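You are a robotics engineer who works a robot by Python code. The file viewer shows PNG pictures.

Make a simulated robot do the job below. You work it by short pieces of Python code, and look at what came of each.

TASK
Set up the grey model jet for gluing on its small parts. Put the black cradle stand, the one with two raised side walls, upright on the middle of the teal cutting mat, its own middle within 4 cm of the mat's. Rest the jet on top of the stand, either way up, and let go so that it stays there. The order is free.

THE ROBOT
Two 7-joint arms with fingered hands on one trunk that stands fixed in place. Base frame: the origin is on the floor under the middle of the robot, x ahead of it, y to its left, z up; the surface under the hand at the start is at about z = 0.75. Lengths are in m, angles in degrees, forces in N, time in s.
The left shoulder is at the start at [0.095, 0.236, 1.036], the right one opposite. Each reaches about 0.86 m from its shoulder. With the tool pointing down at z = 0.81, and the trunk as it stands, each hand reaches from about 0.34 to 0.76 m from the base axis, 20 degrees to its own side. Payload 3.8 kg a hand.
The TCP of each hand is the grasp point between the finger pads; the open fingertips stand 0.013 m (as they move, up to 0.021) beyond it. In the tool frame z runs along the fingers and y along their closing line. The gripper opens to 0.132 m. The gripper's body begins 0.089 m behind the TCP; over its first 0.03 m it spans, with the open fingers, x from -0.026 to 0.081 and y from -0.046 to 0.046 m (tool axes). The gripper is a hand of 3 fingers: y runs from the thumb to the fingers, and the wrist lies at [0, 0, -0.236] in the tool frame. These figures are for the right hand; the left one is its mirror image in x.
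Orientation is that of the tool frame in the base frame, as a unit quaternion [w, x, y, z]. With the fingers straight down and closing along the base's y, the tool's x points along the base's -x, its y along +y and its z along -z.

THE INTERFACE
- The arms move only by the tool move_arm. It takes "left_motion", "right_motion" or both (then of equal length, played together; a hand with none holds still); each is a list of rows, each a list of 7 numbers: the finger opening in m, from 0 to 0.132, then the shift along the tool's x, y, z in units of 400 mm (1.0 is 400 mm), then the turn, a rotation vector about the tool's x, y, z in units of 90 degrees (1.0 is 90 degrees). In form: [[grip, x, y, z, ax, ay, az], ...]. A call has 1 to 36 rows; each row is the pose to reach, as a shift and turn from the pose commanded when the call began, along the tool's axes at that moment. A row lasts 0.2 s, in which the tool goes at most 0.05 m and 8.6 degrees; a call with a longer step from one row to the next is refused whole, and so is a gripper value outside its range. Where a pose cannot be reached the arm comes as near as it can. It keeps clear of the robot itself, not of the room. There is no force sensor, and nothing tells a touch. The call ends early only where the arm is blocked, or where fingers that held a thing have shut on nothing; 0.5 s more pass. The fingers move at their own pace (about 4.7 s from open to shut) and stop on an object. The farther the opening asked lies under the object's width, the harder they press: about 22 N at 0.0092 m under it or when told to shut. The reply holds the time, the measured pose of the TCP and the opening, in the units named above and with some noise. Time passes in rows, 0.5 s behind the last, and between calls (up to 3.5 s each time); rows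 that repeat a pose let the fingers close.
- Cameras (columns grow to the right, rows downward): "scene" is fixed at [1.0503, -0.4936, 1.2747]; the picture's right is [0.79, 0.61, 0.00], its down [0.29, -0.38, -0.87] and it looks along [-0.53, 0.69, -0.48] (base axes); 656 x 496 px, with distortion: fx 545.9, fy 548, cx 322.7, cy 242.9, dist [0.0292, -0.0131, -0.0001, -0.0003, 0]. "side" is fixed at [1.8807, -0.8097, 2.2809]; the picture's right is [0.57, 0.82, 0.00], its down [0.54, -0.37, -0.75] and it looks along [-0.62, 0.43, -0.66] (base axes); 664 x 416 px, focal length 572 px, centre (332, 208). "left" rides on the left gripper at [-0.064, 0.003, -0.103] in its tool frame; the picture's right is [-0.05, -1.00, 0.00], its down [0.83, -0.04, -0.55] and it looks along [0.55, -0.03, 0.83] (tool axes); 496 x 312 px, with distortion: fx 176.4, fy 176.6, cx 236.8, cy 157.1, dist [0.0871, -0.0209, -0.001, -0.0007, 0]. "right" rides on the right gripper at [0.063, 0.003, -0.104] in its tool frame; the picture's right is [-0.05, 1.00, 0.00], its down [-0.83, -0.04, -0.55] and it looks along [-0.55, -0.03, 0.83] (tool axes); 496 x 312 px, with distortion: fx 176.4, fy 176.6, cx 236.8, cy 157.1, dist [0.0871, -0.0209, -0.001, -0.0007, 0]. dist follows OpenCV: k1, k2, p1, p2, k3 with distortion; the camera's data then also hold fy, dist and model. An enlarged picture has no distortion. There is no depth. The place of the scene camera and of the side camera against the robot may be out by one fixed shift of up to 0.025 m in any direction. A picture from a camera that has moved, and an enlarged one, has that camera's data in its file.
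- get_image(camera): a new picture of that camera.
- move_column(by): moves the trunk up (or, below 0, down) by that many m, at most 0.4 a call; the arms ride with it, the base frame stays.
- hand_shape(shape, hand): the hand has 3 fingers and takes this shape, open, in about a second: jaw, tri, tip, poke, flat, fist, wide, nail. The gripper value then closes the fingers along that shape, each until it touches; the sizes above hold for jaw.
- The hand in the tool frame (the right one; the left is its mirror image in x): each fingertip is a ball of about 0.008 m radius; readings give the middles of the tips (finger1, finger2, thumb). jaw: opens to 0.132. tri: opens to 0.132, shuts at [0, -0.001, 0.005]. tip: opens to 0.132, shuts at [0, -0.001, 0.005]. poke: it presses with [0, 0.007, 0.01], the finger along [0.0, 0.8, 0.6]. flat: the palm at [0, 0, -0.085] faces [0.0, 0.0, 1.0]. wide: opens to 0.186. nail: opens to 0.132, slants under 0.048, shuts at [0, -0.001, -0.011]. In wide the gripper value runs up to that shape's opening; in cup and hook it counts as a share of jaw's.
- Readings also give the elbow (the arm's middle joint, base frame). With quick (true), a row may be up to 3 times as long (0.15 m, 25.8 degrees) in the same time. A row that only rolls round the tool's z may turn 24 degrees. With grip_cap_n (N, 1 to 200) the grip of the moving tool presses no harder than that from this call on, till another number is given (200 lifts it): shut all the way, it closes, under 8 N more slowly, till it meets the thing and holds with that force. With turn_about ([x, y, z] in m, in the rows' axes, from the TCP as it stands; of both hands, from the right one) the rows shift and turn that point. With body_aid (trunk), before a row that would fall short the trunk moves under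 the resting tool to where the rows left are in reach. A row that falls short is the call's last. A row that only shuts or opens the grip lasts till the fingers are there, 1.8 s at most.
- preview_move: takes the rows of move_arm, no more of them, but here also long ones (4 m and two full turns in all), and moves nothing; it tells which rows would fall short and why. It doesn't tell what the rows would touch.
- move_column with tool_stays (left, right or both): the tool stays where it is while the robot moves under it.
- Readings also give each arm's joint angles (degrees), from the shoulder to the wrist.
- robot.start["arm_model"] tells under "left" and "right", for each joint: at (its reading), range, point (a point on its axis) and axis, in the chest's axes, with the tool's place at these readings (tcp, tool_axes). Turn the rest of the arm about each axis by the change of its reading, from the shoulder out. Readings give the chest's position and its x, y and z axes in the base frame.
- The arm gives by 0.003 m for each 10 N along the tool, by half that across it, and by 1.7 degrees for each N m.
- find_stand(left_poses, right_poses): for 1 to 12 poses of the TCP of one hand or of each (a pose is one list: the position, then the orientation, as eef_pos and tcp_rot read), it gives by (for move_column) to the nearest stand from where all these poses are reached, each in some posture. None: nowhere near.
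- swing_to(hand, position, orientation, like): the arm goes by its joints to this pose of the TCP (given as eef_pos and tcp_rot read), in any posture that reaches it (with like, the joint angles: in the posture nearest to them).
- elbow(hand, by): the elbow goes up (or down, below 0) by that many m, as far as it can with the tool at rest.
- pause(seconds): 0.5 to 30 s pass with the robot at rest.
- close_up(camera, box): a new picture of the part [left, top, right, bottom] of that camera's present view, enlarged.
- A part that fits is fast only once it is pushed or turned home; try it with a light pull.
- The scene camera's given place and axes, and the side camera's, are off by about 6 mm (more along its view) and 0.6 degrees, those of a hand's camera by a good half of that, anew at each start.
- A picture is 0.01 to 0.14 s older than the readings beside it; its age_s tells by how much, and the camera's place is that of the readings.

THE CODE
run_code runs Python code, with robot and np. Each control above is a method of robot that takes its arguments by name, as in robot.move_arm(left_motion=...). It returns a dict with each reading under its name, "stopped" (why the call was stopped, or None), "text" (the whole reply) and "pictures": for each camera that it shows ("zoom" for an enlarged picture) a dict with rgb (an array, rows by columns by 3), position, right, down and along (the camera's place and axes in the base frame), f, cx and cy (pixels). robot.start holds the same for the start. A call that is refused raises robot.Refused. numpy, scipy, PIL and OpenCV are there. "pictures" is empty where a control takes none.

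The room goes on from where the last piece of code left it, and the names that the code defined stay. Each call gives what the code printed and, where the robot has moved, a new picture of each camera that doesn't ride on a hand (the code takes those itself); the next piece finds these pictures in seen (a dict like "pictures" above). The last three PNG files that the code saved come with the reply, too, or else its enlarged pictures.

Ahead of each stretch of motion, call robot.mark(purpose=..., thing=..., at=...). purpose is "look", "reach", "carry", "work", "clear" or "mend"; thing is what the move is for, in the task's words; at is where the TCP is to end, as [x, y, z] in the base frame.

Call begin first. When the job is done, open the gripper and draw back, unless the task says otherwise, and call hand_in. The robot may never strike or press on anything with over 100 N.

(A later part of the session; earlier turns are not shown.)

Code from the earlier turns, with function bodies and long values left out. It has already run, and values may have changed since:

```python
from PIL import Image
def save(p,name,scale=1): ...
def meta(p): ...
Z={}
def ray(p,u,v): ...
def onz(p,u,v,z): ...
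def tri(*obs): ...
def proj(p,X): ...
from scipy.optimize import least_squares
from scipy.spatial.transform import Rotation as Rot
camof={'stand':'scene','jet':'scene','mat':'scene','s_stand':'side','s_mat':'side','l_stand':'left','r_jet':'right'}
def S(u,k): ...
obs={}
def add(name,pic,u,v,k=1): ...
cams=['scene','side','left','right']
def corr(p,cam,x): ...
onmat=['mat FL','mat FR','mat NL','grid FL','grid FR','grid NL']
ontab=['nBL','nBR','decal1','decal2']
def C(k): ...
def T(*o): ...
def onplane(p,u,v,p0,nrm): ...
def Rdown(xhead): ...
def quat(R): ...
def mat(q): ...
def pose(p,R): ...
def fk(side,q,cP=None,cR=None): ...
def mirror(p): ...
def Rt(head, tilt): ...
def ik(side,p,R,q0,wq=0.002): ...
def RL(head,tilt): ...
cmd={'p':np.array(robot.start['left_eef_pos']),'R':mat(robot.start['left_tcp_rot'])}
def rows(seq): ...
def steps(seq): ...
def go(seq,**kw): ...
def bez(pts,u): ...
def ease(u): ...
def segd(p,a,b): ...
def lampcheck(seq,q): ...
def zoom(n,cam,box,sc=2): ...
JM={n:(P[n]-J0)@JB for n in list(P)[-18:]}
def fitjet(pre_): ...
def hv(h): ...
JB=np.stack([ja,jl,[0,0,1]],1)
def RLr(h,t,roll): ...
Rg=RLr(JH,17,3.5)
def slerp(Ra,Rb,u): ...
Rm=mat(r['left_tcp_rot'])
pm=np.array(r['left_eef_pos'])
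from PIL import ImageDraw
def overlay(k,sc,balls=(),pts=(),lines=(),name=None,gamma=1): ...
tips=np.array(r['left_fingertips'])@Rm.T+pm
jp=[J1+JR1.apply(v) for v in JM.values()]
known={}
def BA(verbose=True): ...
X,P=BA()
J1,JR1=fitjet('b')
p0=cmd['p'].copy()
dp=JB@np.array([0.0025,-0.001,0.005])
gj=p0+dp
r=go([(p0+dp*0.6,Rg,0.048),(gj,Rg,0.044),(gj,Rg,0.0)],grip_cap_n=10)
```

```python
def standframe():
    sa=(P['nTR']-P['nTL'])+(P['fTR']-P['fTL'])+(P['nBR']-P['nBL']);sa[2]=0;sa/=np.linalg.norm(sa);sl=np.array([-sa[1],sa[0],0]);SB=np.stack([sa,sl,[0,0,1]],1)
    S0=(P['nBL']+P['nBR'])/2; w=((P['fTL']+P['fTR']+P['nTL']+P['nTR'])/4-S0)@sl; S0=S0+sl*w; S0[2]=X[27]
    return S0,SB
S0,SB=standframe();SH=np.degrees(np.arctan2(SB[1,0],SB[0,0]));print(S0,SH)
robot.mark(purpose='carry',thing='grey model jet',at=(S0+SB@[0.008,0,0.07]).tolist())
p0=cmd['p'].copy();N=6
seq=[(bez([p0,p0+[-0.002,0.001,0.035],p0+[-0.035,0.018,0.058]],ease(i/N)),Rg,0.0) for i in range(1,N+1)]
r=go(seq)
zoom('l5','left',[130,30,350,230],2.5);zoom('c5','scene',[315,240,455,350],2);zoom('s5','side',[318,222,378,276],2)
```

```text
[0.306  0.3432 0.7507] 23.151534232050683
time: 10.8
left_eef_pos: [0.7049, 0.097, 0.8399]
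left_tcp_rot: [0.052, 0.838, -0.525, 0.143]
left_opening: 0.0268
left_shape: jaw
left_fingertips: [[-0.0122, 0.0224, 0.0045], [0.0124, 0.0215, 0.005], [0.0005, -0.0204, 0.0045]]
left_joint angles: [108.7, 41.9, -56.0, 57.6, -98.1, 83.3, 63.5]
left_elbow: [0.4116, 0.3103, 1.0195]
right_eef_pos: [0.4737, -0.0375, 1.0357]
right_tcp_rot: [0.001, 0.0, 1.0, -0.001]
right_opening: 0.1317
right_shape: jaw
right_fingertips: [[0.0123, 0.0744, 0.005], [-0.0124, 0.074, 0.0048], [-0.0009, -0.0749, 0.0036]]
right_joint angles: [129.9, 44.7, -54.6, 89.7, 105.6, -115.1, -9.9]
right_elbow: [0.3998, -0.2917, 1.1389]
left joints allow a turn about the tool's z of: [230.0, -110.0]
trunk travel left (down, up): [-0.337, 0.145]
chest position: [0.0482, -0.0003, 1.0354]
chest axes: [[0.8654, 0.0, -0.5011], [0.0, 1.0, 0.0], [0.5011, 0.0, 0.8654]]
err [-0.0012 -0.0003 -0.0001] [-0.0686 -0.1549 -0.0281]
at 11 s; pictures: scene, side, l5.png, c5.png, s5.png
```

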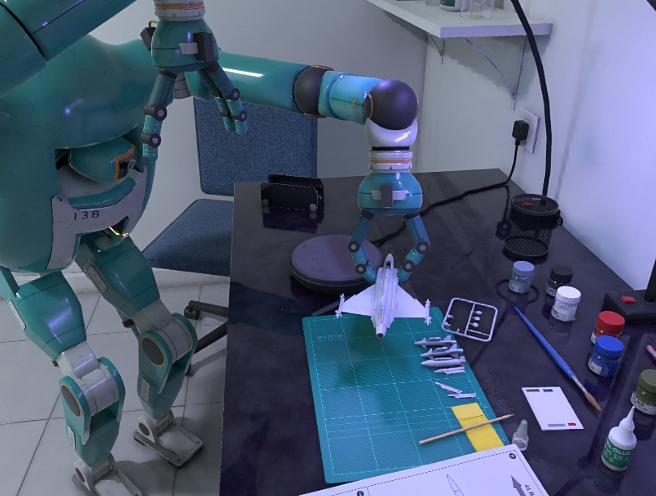

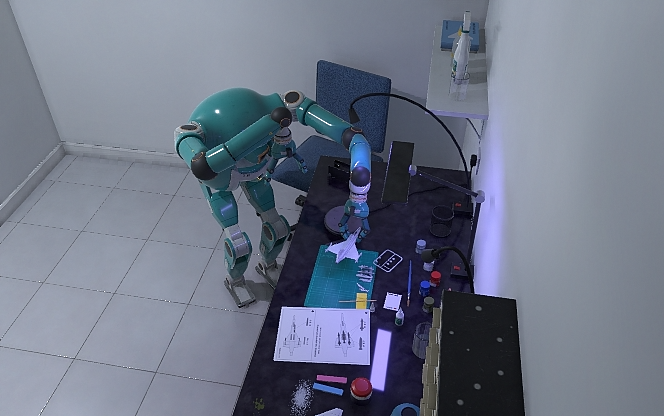

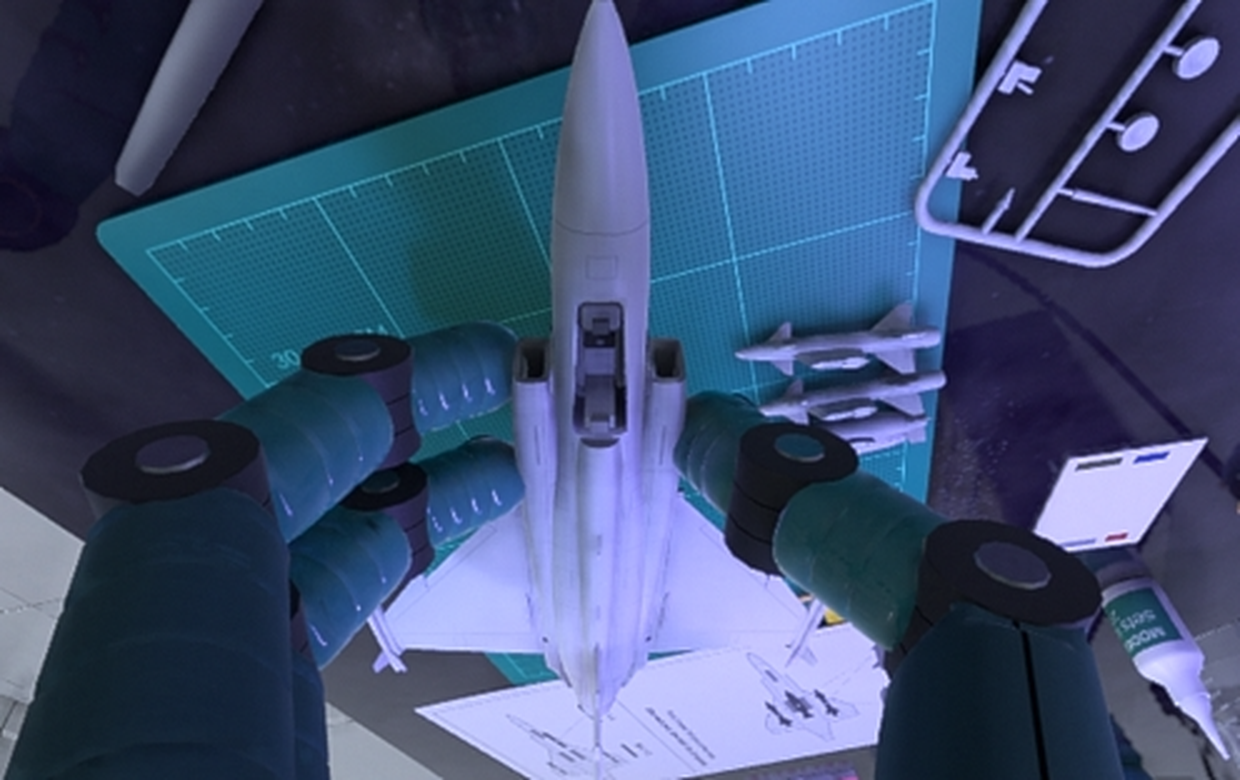

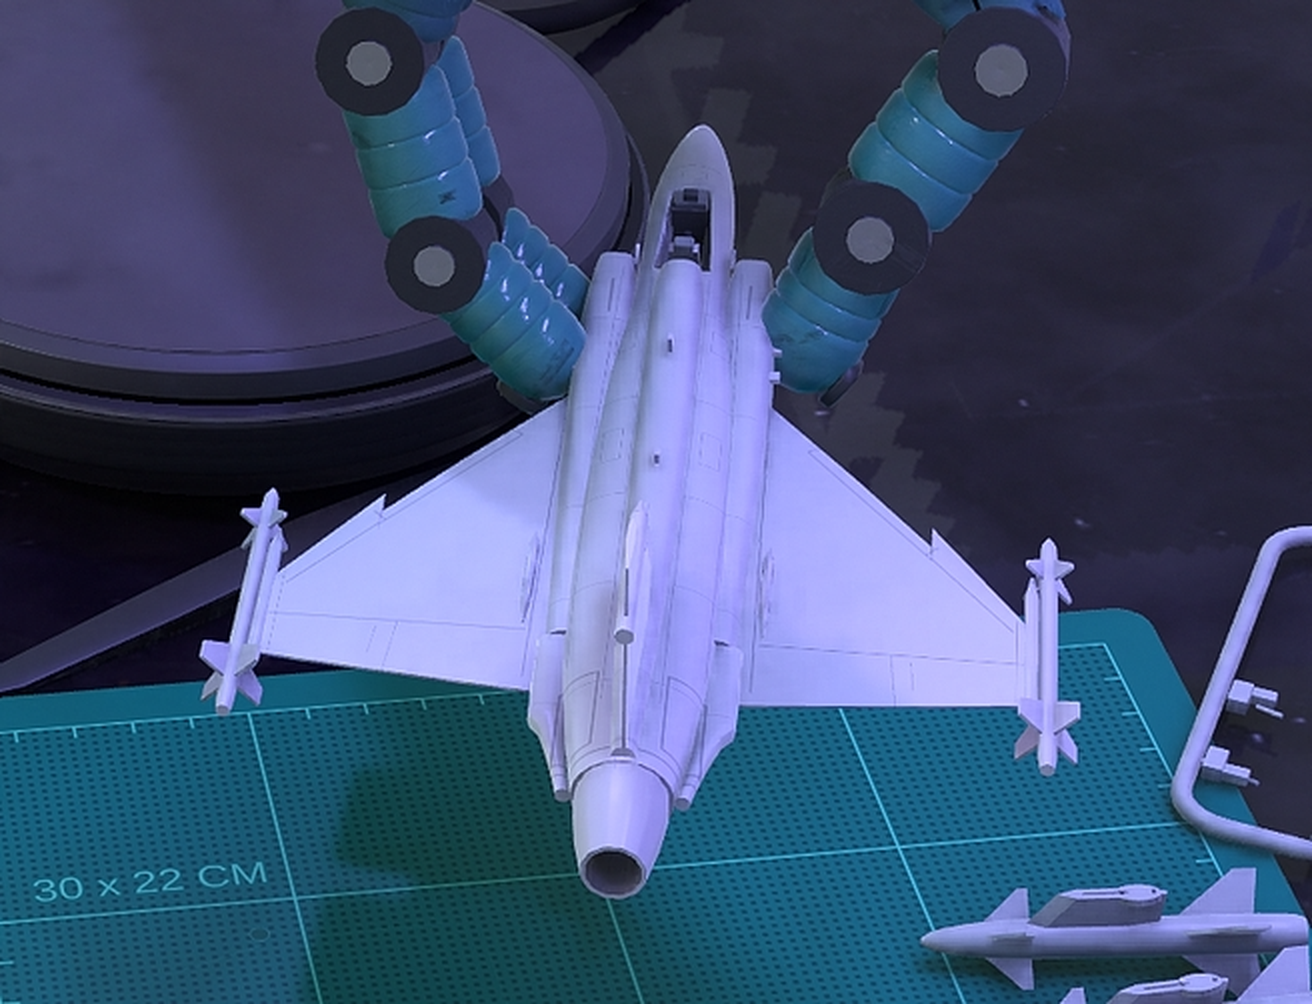

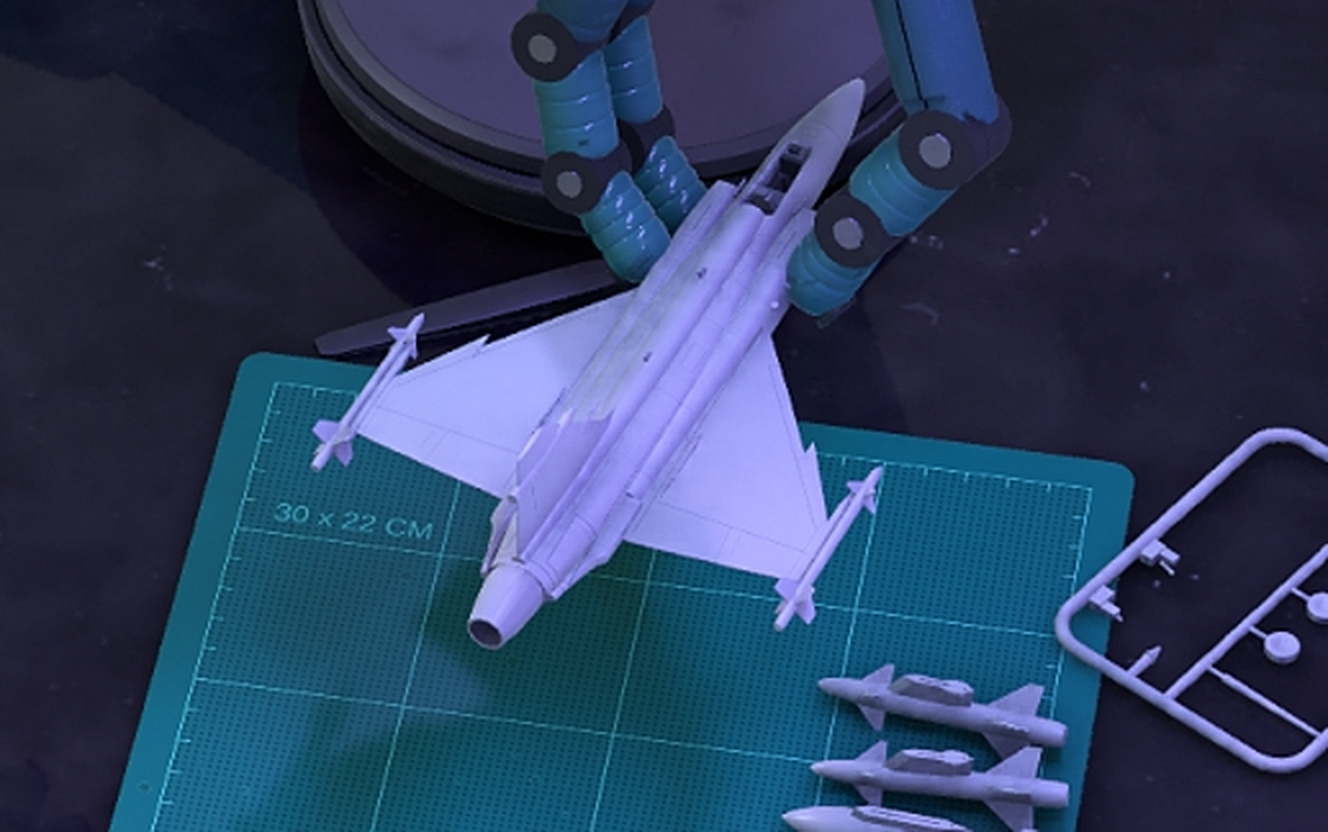

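```python
def fitpose(o,t0,R0,M=None):
    M=M or JM
    rs=[(M[n],*ray(C(k),S(u,sc),S(v,sc))) for n,k,u,v,sc in o]
    def f(x):
        R=Rot.from_rotvec(x[3:])*R0;out=[]
        for m,oo,d in rs:
            e=x[:3]+R.apply(m)-oo;out.append(e-d*(d@e))
        return np.concatenate(out)*1000
    s=least_squares(f,np.r_[t0,0,0,0]);R=Rot.from_rotvec(s.x[3:])*R0
    print('pose',s.x[:3],R.as_euler('ZYX',degrees=True),'res mm',np.linalg.norm(s.fun.reshape(-1,3),axis=1).round(1))
    return s.x[:3],R
o=[]
for n,a,b in [('LmN',(273,488),(422,313)),('LmT',(222,709),(315,468)),('RmN',(1049,539),(880,466)),('RmT',(1047,770),(779,627)),('ant1',(670,345),(702,273)),('ant2',(657,459),(648,357)),('nose2',(702,127),(862,80)),('noz2',(611,871),(485,633)),('podR',(623,634),(506,501))]:
    o+=[(n,'c5',*a,2),(n,'s5',*b,2)]
o+=[('ant1','l5',599,545,2.5),('ant2','l5',598,613,2.5),('LmT','l5',403,670,2.5),('RmT','l5',789,664,2.5)]
J2,JR2=fitpose(o,J1+[-0.035,0.018,0.058],JR1)
Rm=mat(r['left_tcp_rot']);pm=np.array(r['left_eef_pos'])
jt=Rm.T@(J2-pm);jR=Rm.T@JR2.as_matrix()   # jet in tool
print('tips in jet',(np.array(r['left_fingertips'])-jt)@jR)
def tool_for_jet(t,R): 
    Rt_=R@jR.T;return t-Rt_@jt,Rt_
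ph,Rh=tool_for_jet(S0+SB@[0.019-0.1443,0,0.0555+0.018],SB)
print(ph)
p0,R0=cmd['p'].copy(),cmd['R'].copy();N=22
seq=[(bez([p0,p0+[-0.05,0.025,0.025],[0.47,0.33,0.868],ph+[0.03,0.005,0.018],ph],ease(i/N)),slerp(R0,Rh,ease(i/(N-1))),0.0) for i in range(1,N+1)]
print(steps(seq).max(1));d=lampcheck(seq,r['left_joint angles']);print(d);print(np.array([s[0] for s in seq]))
pv=robot.preview_move(left_motion=rows(seq));print(pv['text'])
if d.min()>0.105 and 'every row' in pv['text']:
    r=go(seq)
    zoom('c6','scene',[220,120,340,215],2);zoom('l6','left',[130,30,350,230],2.5);zoom('s6','side',[305,135,375,195],2)
```

```text
pose [ 0.768  -0.0211  0.8087] [118.308   -1.6482  -1.5889] res mm [0.2 0.4 0.3 0.1 0.4 0.6 0.4 0.2 0.3 0.4 0.4 0.5 0.5 0.6 0.3 0.3 0.2 0.9
 0.2 0.2 1.4 0.7]
tips in jet [[ 0.1456  0.0205  0.0183]
 [ 0.1221  0.0206  0.0258]
 [ 0.1322 -0.0217  0.024 ]]
[0.3152 0.3458 0.8516]
[0.0438 6.7934]
[0.157 0.156 0.153 0.15  0.147 0.142 0.138 0.138 0.147 0.164 0.185 0.207
 0.227 0.244 0.258 0.267 0.273 0.277 0.279 0.28  0.281 0.282]
[[0.7049 0.0979 0.8406]
 [0.701  0.1002 0.8423]
 [0.694  0.105  0.8447]
 [0.683  0.1134 0.8478]
 [0.6674 0.1262 0.851 ]
 [0.647  0.1437 0.8543]
 [0.6218 0.1655 0.8574]
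 [0.5924 0.1905 0.86  ]
 [0.5597 0.2174 0.8622]
 [0.5253 0.2444 0.8638]
 [0.4904 0.2697 0.8649]
 [0.4567 0.2921 0.8653]
 [0.4254 0.3105 0.865 ]
 [0.3977 0.3247 0.8642]
 [0.3741 0.3346 0.8629]
 [0.3551 0.341  0.8612]
 [0.3405 0.3445 0.8591]
 [0.3299 0.346  0.857 ]
 [0.3228 0.3463 0.8549]
 [0.3183 0.3462 0.8532]
 [0.316  0.3459 0.852 ]
 [0.3152 0.3458 0.8516]]
every row is in reach
left fingertips at the last pose, as now bent (base frame): [[0.316, 0.369, 0.842], [0.295, 0.361, 0.85], [0.321, 0.326, 0.849]]
time: 15.4
left_eef_pos: [0.3157, 0.3472, 0.8517]
left_tcp_rot: [-0.155, -0.182, 0.97, -0.047]
left_opening: 0.0272
left_shape: jaw
left_fingertips: [[-0.0122, 0.0224, 0.0045], [0.0124, 0.0215, 0.005], [0.0005, -0.0204, 0.0045]]
left_joint angles: [64.0, 115.6, -37.4, 126.7, -56.7, 83.3, -34.2]
left_elbow: [0.1384, 0.5393, 1.1465]
right_eef_pos: [0.4736, -0.0374, 1.0358]
right_tcp_rot: [0.001, 0.0, 1.0, -0.001]
right_opening: 0.1317
right_shape: jaw
right_fingertips: [[0.0123, 0.0744, 0.005], [-0.0124, 0.074, 0.0048], [-0.0009, -0.0749, 0.0036]]
right_joint angles: [129.9, 44.7, -54.6, 89.7, 105.6, -115.1, -9.9]
right_elbow: [0.4028, -0.2952, 1.1413]
left joints allow a turn about the tool's z of: [130.0, -230.0]
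trunk travel left (down, up): [-0.337, 0.145]
chest position: [0.0482, -0.0003, 1.0354]
chest axes: [[0.8654, 0.0, -0.5011], [0.0, 1.0, 0.0], [0.5011, 0.0, 0.8654]]
err [0.0005 0.0014 0.0001] [ 0.1836 -0.2435  0.2283]
at 15 s; pictures: scene, side, c6.png, l6.png, s6.png
```

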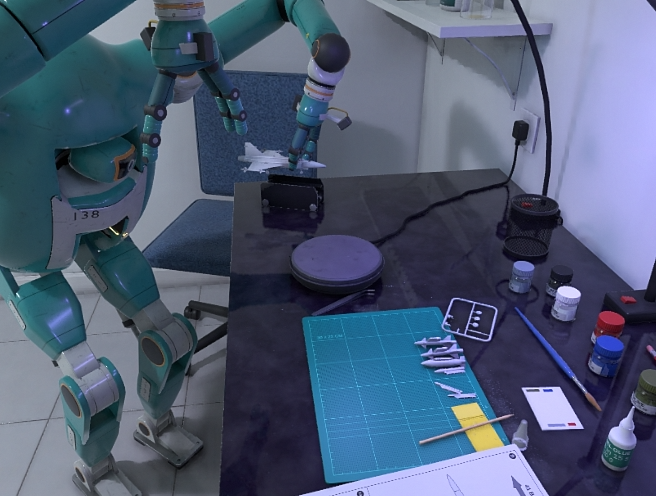

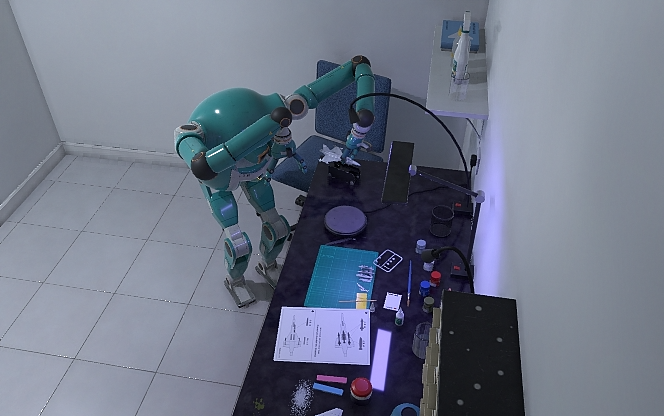

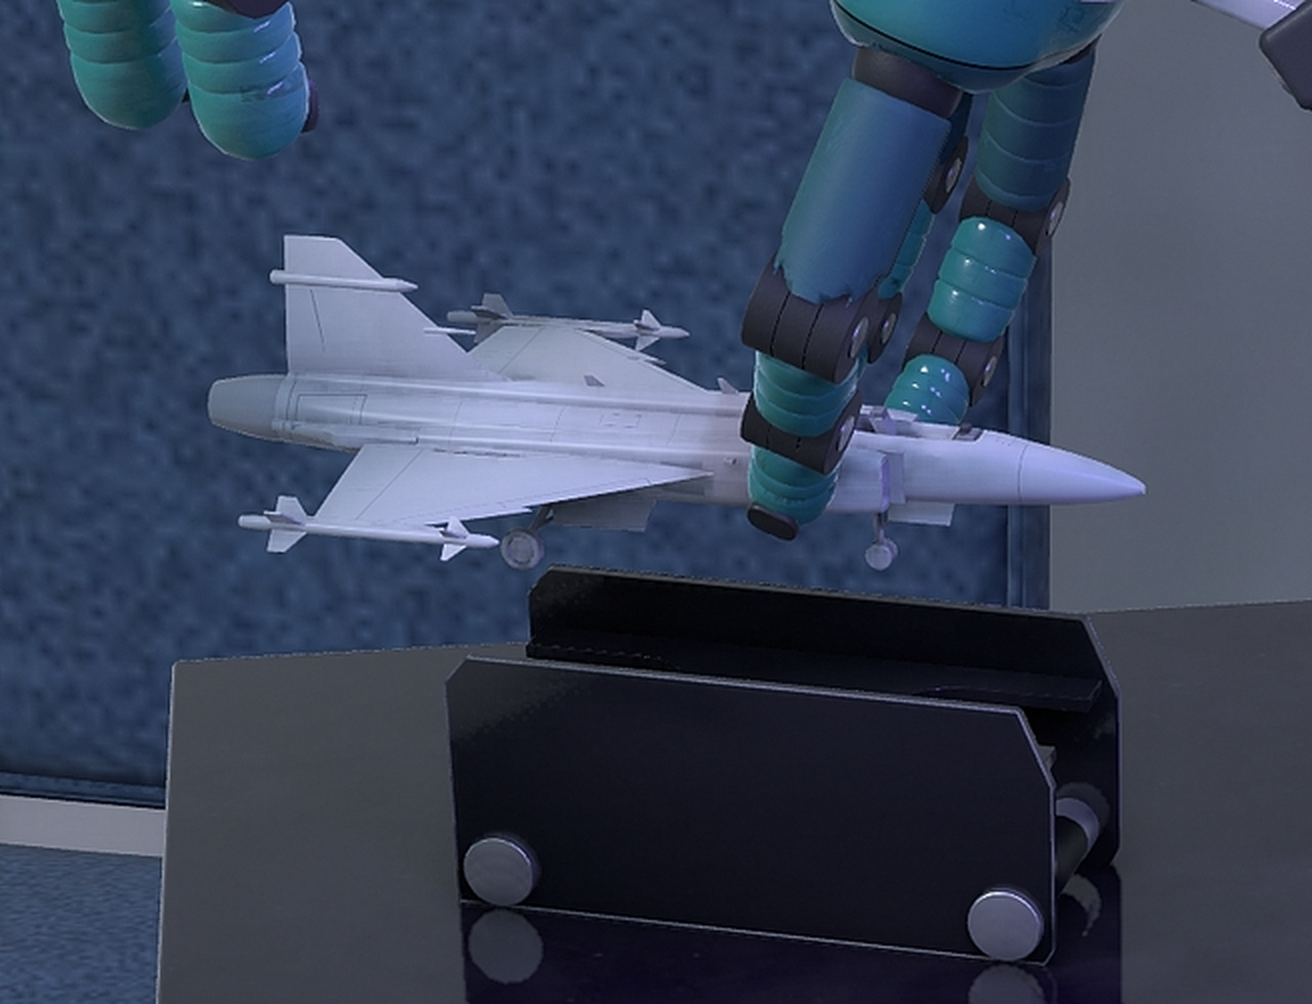

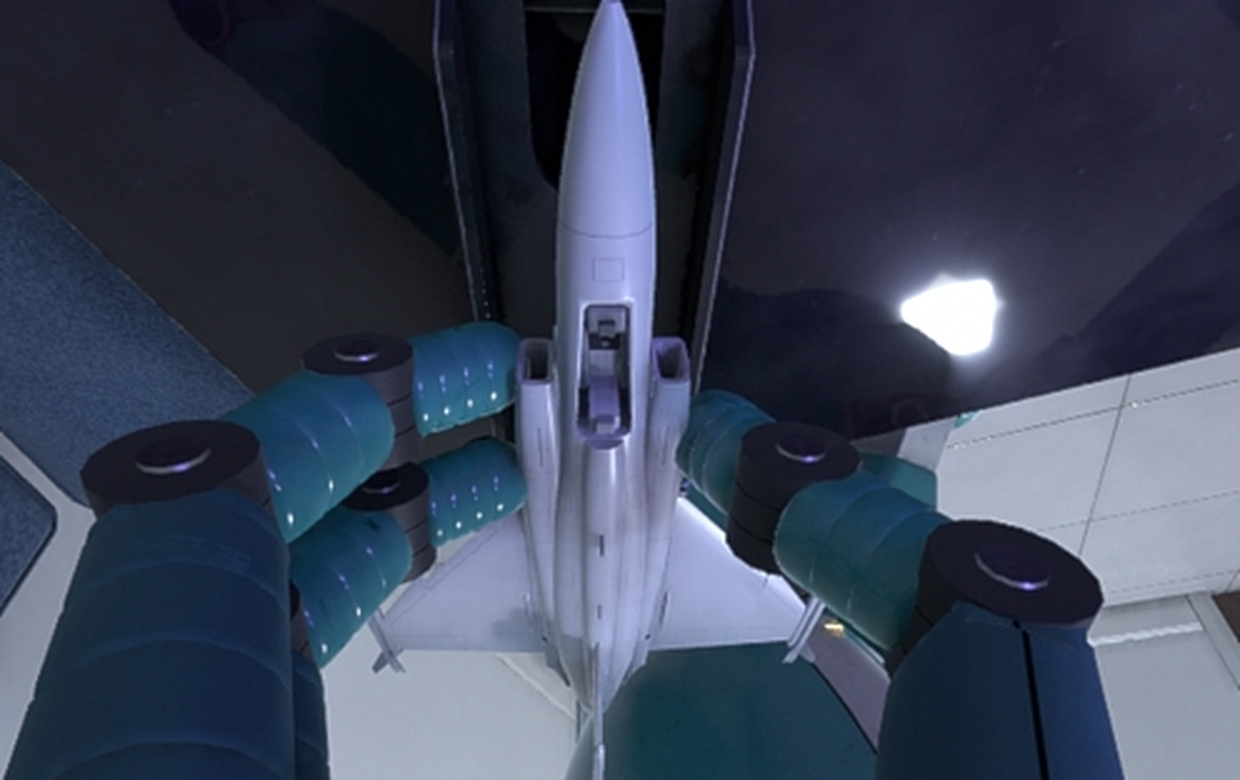

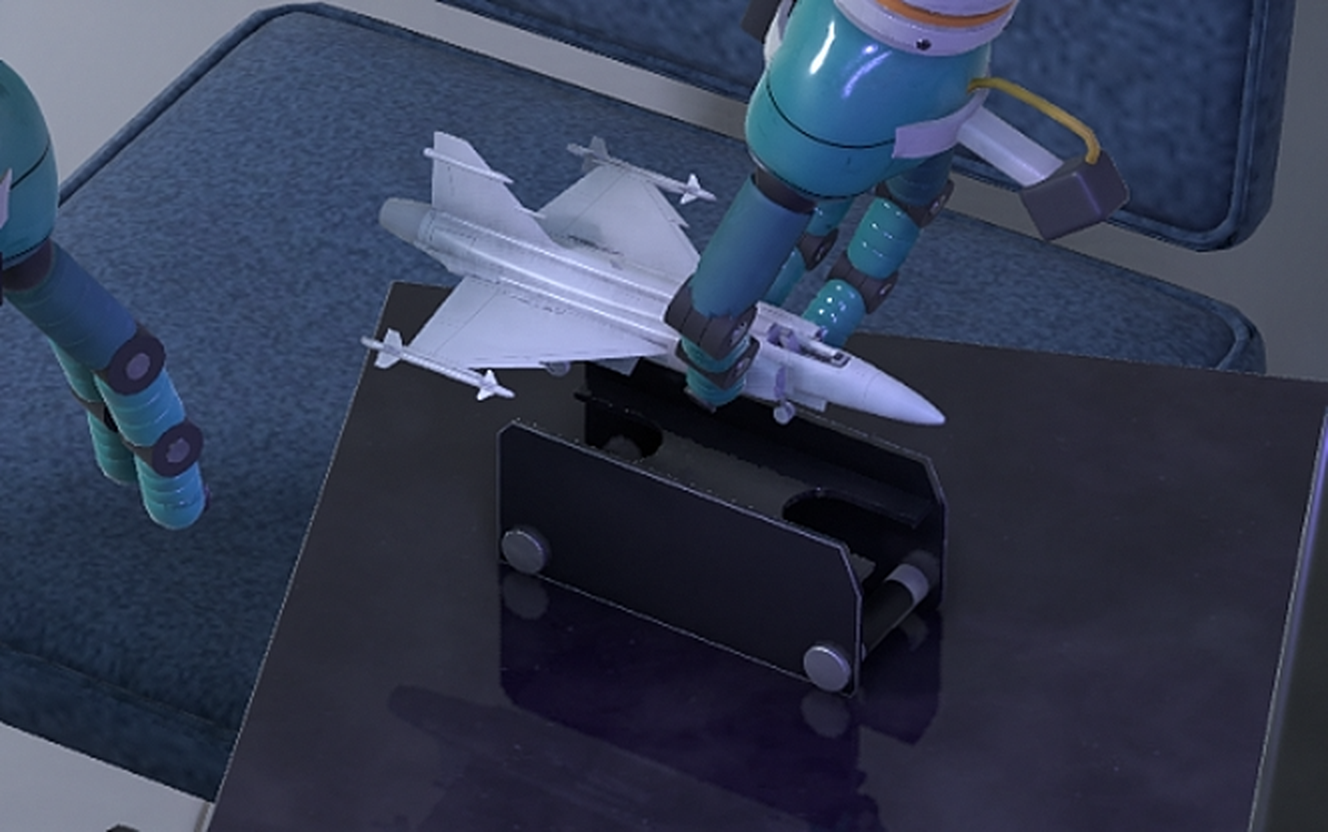

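```python
o=[]
for n,a,b in [('LmN',(690,334),(715,198)),('LmT',(448,317),(569,147)),('RmN',(499,543),(515,396)),('RmT',(239,521),(363,342)),('ant2',(593,381),(616,261)),('nose2',(1146,489),(945,421)),('podR',(272,276),(425,152)),('podF',(417,287),(513,181))]:
    o+=[(n,'c6',*a,2),(n,'s6',*b,2)]
o+=[('ant1','c6',728,386,2),('ant1','l6',602,545,2.5),('ant2','l6',600,612,2.5),('LmT','l6',403,670,2.5),('RmT','l6',788,661,2.5)]
Rm=mat(r['left_tcp_rot']);pm=np.array(r['left_eef_pos'])
J3,JR3=fitpose(o,pm+Rm@jt,Rot.from_matrix(Rm@jR))
print('pred',pm+Rm@jt,Rot.from_matrix(Rm@jR).as_euler('ZYX',degrees=True))
inj=lambda p:JR3.inv().apply(p-J3)
J3R=JR3.as_matrix()
def jplane(k,u,v,sc,ax,val): return inj(onplane(C(k),S(u,sc),S(v,sc),J3+J3R[:,ax]*val,J3R[:,ax]))
p,e=T(('c6',879,556,2),('s6',783,414,2));print('nose wheel',inj(p),e,jplane('c6',879,556,2,1,-0.003))
p,e=T(('c6',520,549,2),('s6',556,361,2));print('main wheel',inj(p),e,jplane('c6',520,549,2,2,0.0045))
for n,u,v,y in [('belly',830,512,0),('nose door lo front',950,525,-0.003),('nose door lo rear',892,520,-0.003),('main door lo front',645,531,-0.012),('main door lo rear',553,523,-0.012),('thumb nail',775,539,-0.028),('nose under',1020,505,0)]:
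    print(n,jplane('c6',u,v,2,1,y))
p,e=T(('c6',645,531,2),('s6',630,374,2));print('main door',inj(p),e)
zoom('c7','scene',[255,150,325,200],2);overlay('c7',2,name='c7.png',gamma=0.55)
zoom('l7','left',[160,0,320,170],2.5);overlay('l7',2.5,name='l7.png',gamma=0.5)
overlay('s6',2,name='s6.png',gamma=0.55)
```

```text
pose [0.1941 0.2949 0.8227] [23.044  -0.3508  1.2534] res mm [0.9 0.5 0.4 0.8 0.7 1.1 0.6 0.9 0.5 1.2 0.4 0.9 0.5 1.2 0.7 0.6 0.9 1.4
 1.3 1.6 2.5]
pred [0.1916 0.2949 0.8237] [23.3797 -0.2962  0.0725]
nose wheel [ 0.1438 -0.0019  0.0031] [0.0002, 0.0002] [ 0.144  -0.003   0.0036]
main wheel [ 0.0713 -0.0161  0.004 ] [0.0, 0.0] [ 0.0718 -0.0173  0.0045]
belly [ 0.133  -0.      0.0111]
nose door lo front [ 0.1594 -0.003   0.0118]
nose door lo rear [ 0.1471 -0.003   0.0118]
main door lo front [ 0.0972 -0.012   0.0086]
main door lo rear [ 0.0773 -0.012   0.0086]
thumb nail [ 0.1305 -0.028   0.0163]
nose under [ 0.1733 -0.      0.0161]
main door [ 0.0994 -0.018   0.0113] [0.0, 0.0]
at 15 s; pictures: c7.png, l7.png, s6.png
```

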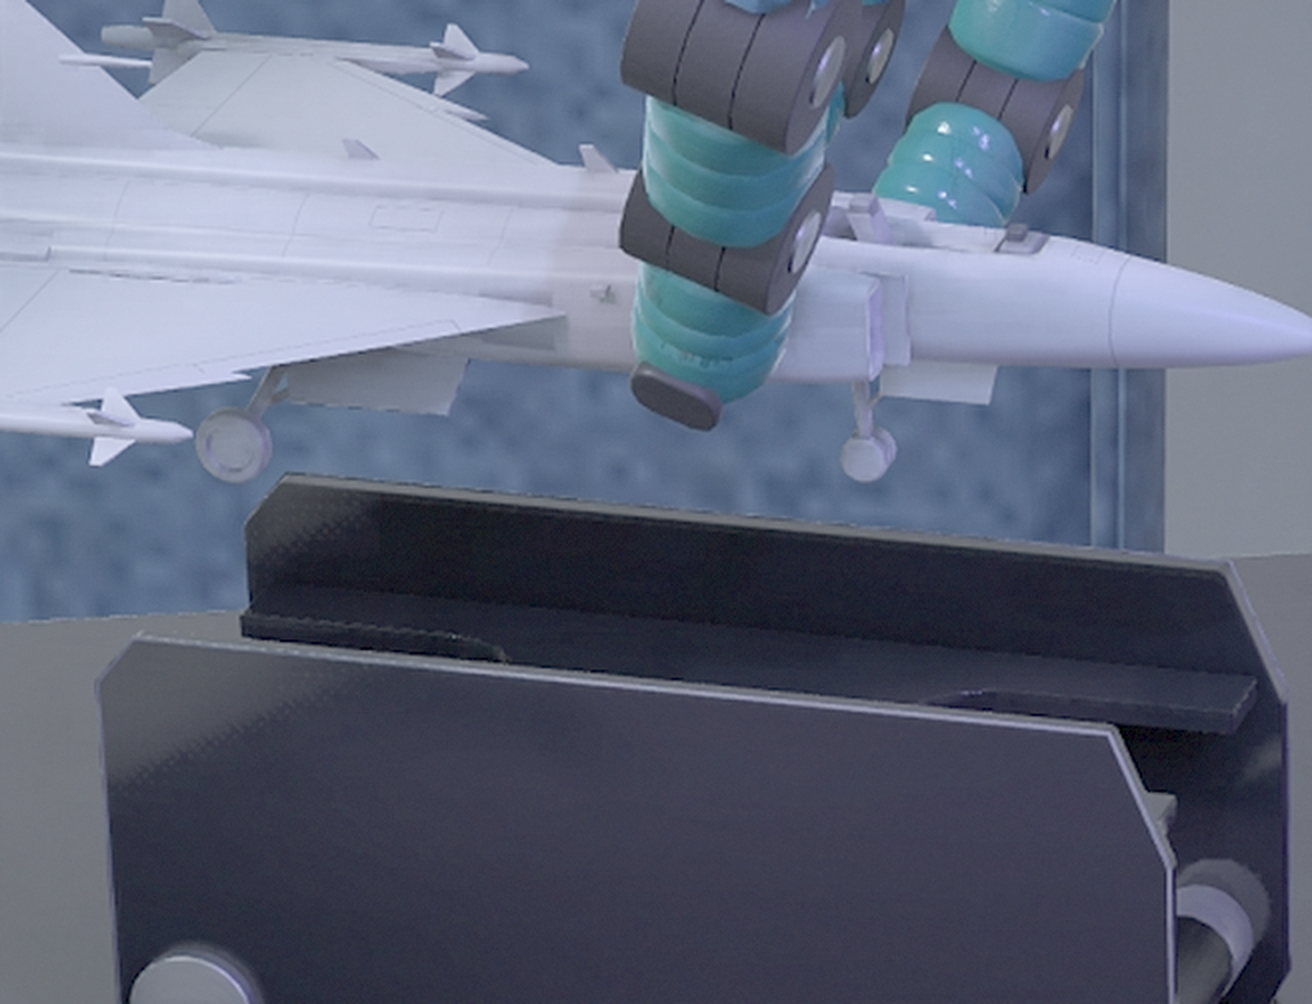

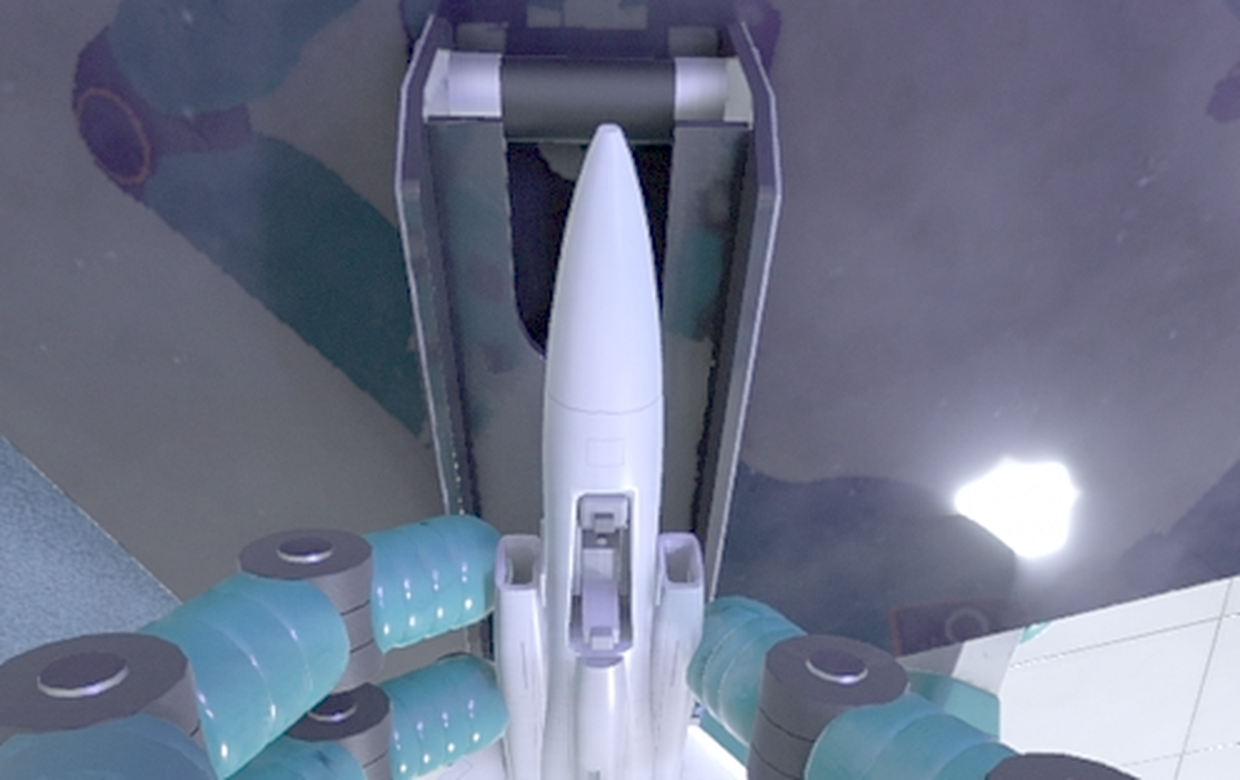

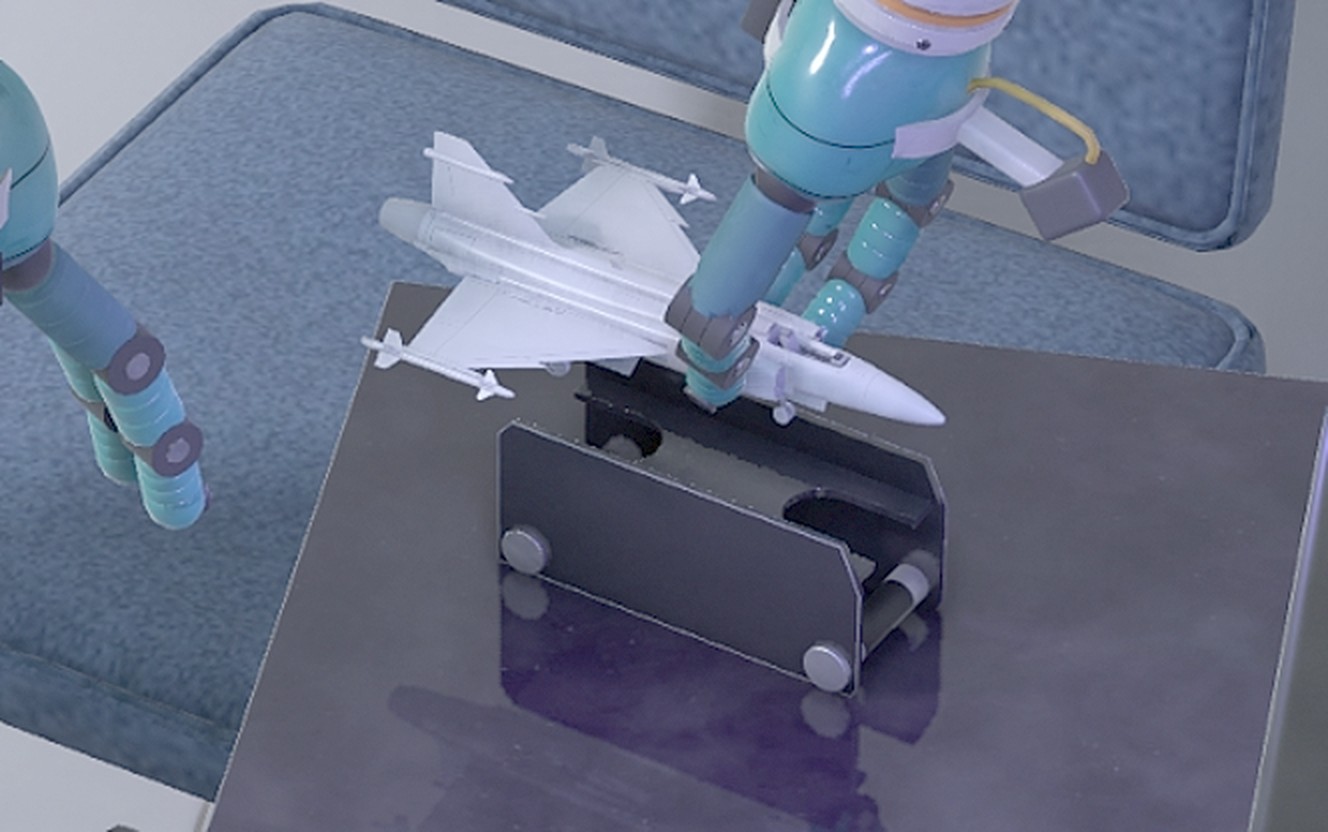

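```python
def standpts(g):
    hw,H,xl,xr,xe,zc,sw,zp,px,pxl=g
    return {'nTL':[xl,-hw,H],'fTL':[xl,hw,H],'nTR':[xr,-hw,H],'fTR':[xr,hw,H],'nC':[xe,-hw,zc],'fC':[xe,hw,zc],'sRf':[px,sw,zp],'sRn':[px,-sw,zp],'pRf':[px,hw-.001,zp],'pRn':[px,-hw+.001,zp],'sLf':[pxl,sw,zp],'nBL':[-xe+.001,-hw-.001,0],'nBR':[xe-.001,-hw-.001,0]}
so=[('nTL','c6',467,658,2),('nTL','s6',513,423,2),('nTL','c7',138,636,2),('fTL','c6',553,566,2),('fTL','c7',288,475,2),
('nTR','c6',1020,710,2),('nTR','s6',842,545,2),('nTR','c7',1111,728,2),('nTR','l7',777,198,2.5),('fTR','c6',1086,616,2),('fTR','s6',929,458,2),('fTR','c7',1230,563,2),('fTR','l7',401,190,2.5),
('nC','s6',860,594,2),('nC','c7',1172,860,2),('nC','l7',771,95,2.5),('fC','s6',944,503,2),('fC','c7',1287,700,2),('fC','l7',406,90,2.5),
('sRf','c7',1236,712,2),('sRf','s6',915,521,2),('sRf','l7',503,121,2.5),('sRn','c7',1175,797,2),('sRn','s6',875,565,2),('sRn','l7',675,124,2.5),('pRf','c7',1256,678,2),('pRf','l7',428,119,2.5),('pRn','l7',750,126,2.5),
('sLf','c7',241,611,2),('sLf','s6',576,394,2),('nBL','c6',460,899,2),('nBL','s6',499,562,2),('nBR','c6',1050,964,2),('nBR','s6',855,695,2)]
jo=o+[('nose2','l7',610,125,2.5)]
lo=[(1,'l7',444,510,2.5),(-1,'l7',722,590,2.5)]
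g0=np.array([.025,.0555,-.06,.058,.065,.0413,.0125,.0413,.061,-.063])
def corr2(p,x):
    B=np.stack([p['right'],p['down'],p['along']],1);q=dict(p);q['position']=p['position']+B@x[:3];q['right'],q['down'],q['along']=(B@Rot.from_rotvec(x[3:]).as_matrix()).T;return q
def f(x):
    cc={k:corr2(C(k),x[6*cams.index(camof[k]):][:6]) for k in ['c6','c7','s6','l6','l7']}
    st=x[18:21];sR=Rot.from_euler('z',x[21]);g=x[22:32];jt_=x[32:35];jR_=Rot.from_rotvec(x[35:38])*JR3
    sp=standpts(g);out=[x[:18]/np.tile([.002]*3+[.004]*3,3)]
    for L,t,R,M in [(so,st,sR,sp),(jo,jt_,jR_,JM)]:
        for n,k,u,v,sc in L:
            oo,d=ray(cc[k],S(u,sc),S(v,sc));e=t+R.apply(M[n])-oo;out.append((e-d*(d@e))/0.0005)
    for sg,k,u,v,sc in lo:
        oo,d=ray(cc[k],S(u,sc),S(v,sc));a=sR.apply([1,0,0]);n=np.cross(a,d);n/=np.linalg.norm(n)
        out.append([(st+sR.apply([0,sg*(g[0]+.0008),g[1]])-oo)@n/0.0003])
    return np.concatenate(out)
sol=least_squares(f,np.r_[np.zeros(18),S0,np.radians(SH),g0,J3,0,0,0]);x=sol.x
print(sol.cost,x[:18].reshape(3,6));S1=x[18:21];SR1=Rot.from_euler('z',x[21]);G=x[22:32];print(S1,np.degrees(x[21]),G)
J4=x[32:35];JR4=Rot.from_rotvec(x[35:38])*JR3;XL=x[:18].copy()
ins=lambda p:SR1.inv().apply(p-S1)
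print('jet rel',ins(J4),(SR1.inv()*JR4).as_euler('ZYX',degrees=True))
wheels=np.array([[.144,0,0],[.0715,.016,0],[.0715,-.016,0]])
print(ins(J4+JR4.apply(wheels)))
def CL(k): return corr2(C(k),XL[6*cams.index(camof[k]):][:6])
for k,u,v,sc in [('s6',784,512,2),('s6',795,496,2),('s6',822,489,2),('l7',546,356,2.5),('l7',530,340,2.5),('l7',517,310,2.5),('s6',662,440,2),('s6',650,456,2)]:
    print(k,ins(onz(CL(k),S(u,sc),S(v,sc),S1[2]+G[7])))
print('tips',ins(np.array(r['left_fingertips'])@Rm.T+pm))
```

```text
53.80298686279756 [[-0.0001 -0.0001  0.0012  0.0008 -0.0008 -0.0015]
 [-0.0001 -0.0001 -0.0002  0.0005 -0.0003 -0.    ]
 [ 0.001  -0.     -0.0004  0.0019 -0.0008  0.0003]]
[0.3046 0.342  0.7521] 23.509447892784554 [ 0.0259  0.055  -0.059   0.0581  0.065   0.0393  0.0126  0.0413  0.062
 -0.0607]
jet rel [-0.121   0.0006  0.0712] [-0.4688 -0.4525  1.2529]
[[ 0.023  -0.0006  0.0723]
 [-0.0494  0.016   0.0721]
 [-0.0497 -0.016   0.0714]]
s6 [ 0.0256 -0.0053  0.0413]
s6 [0.0244 0.0034 0.0413]
s6 [0.0296 0.0109 0.0413]
l7 [0.0268 0.0078 0.0413]
l7 [0.0297 0.0104 0.0413]
l7 [0.0349 0.0123 0.0413]
s6 [-0.0251  0.0064  0.0413]
s6 [-0.024  -0.0026  0.0413]
tips [[ 0.0231  0.0221  0.0906]
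 [-0.0004  0.0223  0.098 ]
 [ 0.0097 -0.0201  0.0962]]
at 15 s; pictures: none, as the robot has not moved
```

```python
jt=Rm.T@(J4-pm);jR=Rm.T@JR4.as_matrix()
Rj=SR1*Rot.from_euler('ZYX',[0,-3.5,0.8],degrees=True)
tj=S1+SR1.apply([-0.0545,0,0.0413+0.0007])-Rj.apply([.0715,0,0])
print(ins(tj+Rj.apply(wheels)))
pp,Rp_=tool_for_jet(tj,Rj.as_matrix())
print('tips',ins(np.array(r['left_fingertips'])@Rp_.T+pp))
p0,R0=cmd['p'].copy(),cmd['R'].copy();N=9
seq=[(bez([p0,pp+[0,0,0.02],pp+[0,0,0.008],pp],ease(i/N)),slerp(R0,Rp_,ease(i/5)),0.0) for i in range(1,N+1)]
robot.mark(purpose='carry',thing='grey model jet',at=pp.tolist())
r=go(seq)
zoom('c8','scene',[220,120,340,215],2);zoom('l8','left',[130,10,350,220],2.5);zoom('s8','side',[305,135,375,195],2)
C_glob=C
def CL(k): return corr2(C_glob(k),XL[6*cams.index(camof[k]):][:6])
C=CL
for k,sc in [('c8',2),('l8',2.5),('s8',2)]: overlay(k,sc,pts=[tj+Rj.apply(v) for v in JM.values()]+[S1+SR1.apply(v) for v in standpts(G).values()],name=k+'.png',gamma=0.65)
```

```text
[[ 0.0179  0.      0.0464]
 [-0.0545  0.016   0.0422]
 [-0.0545 -0.016   0.0418]]
tips [[ 0.0169  0.0229  0.0645]
 [-0.007   0.0229  0.0707]
 [ 0.0035 -0.0194  0.0697]]
time: 17.4
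left_eef_pos: [0.3085, 0.3434, 0.8269]
left_tcp_rot: [-0.127, -0.185, 0.973, -0.048]
left_opening: 0.0272
left_shape: jaw
left_fingertips: [[-0.0122, 0.0224, 0.0045], [0.0124, 0.0215, 0.005], [0.0005, -0.0204, 0.0045]]
left_joint angles: [61.7, 118.3, -40.5, 131.4, -60.6, 74.3, -33.7]
left_elbow: [0.1325, 0.5319, 1.1545]
right_eef_pos: [0.4737, -0.0374, 1.0357]
right_tcp_rot: [0.001, 0.0, 1.0, -0.001]
right_opening: 0.1317
right_shape: jaw
right_fingertips: [[0.0123, 0.0744, 0.005], [-0.0124, 0.074, 0.0048], [-0.0009, -0.0749, 0.0036]]
right_joint angles: [129.9, 44.7, -54.6, 89.7, 105.6, -115.1, -9.9]
right_elbow: [0.4028, -0.2952, 1.1413]
left joints allow a turn about the tool's z of: [140.0, -230.0]
trunk travel left (down, up): [-0.337, 0.145]
chest position: [0.0483, -0.0003, 1.0354]
chest axes: [[0.8654, 0.0, -0.5011], [0.0, 1.0, 0.0], [0.5011, 0.0, 0.8654]]
err [-0.0009 -0.0018  0.0017] [-0.2447 -0.1938 -0.0211]
at 17 s; pictures: scene, side, c8.png, l8.png, s8.png
```

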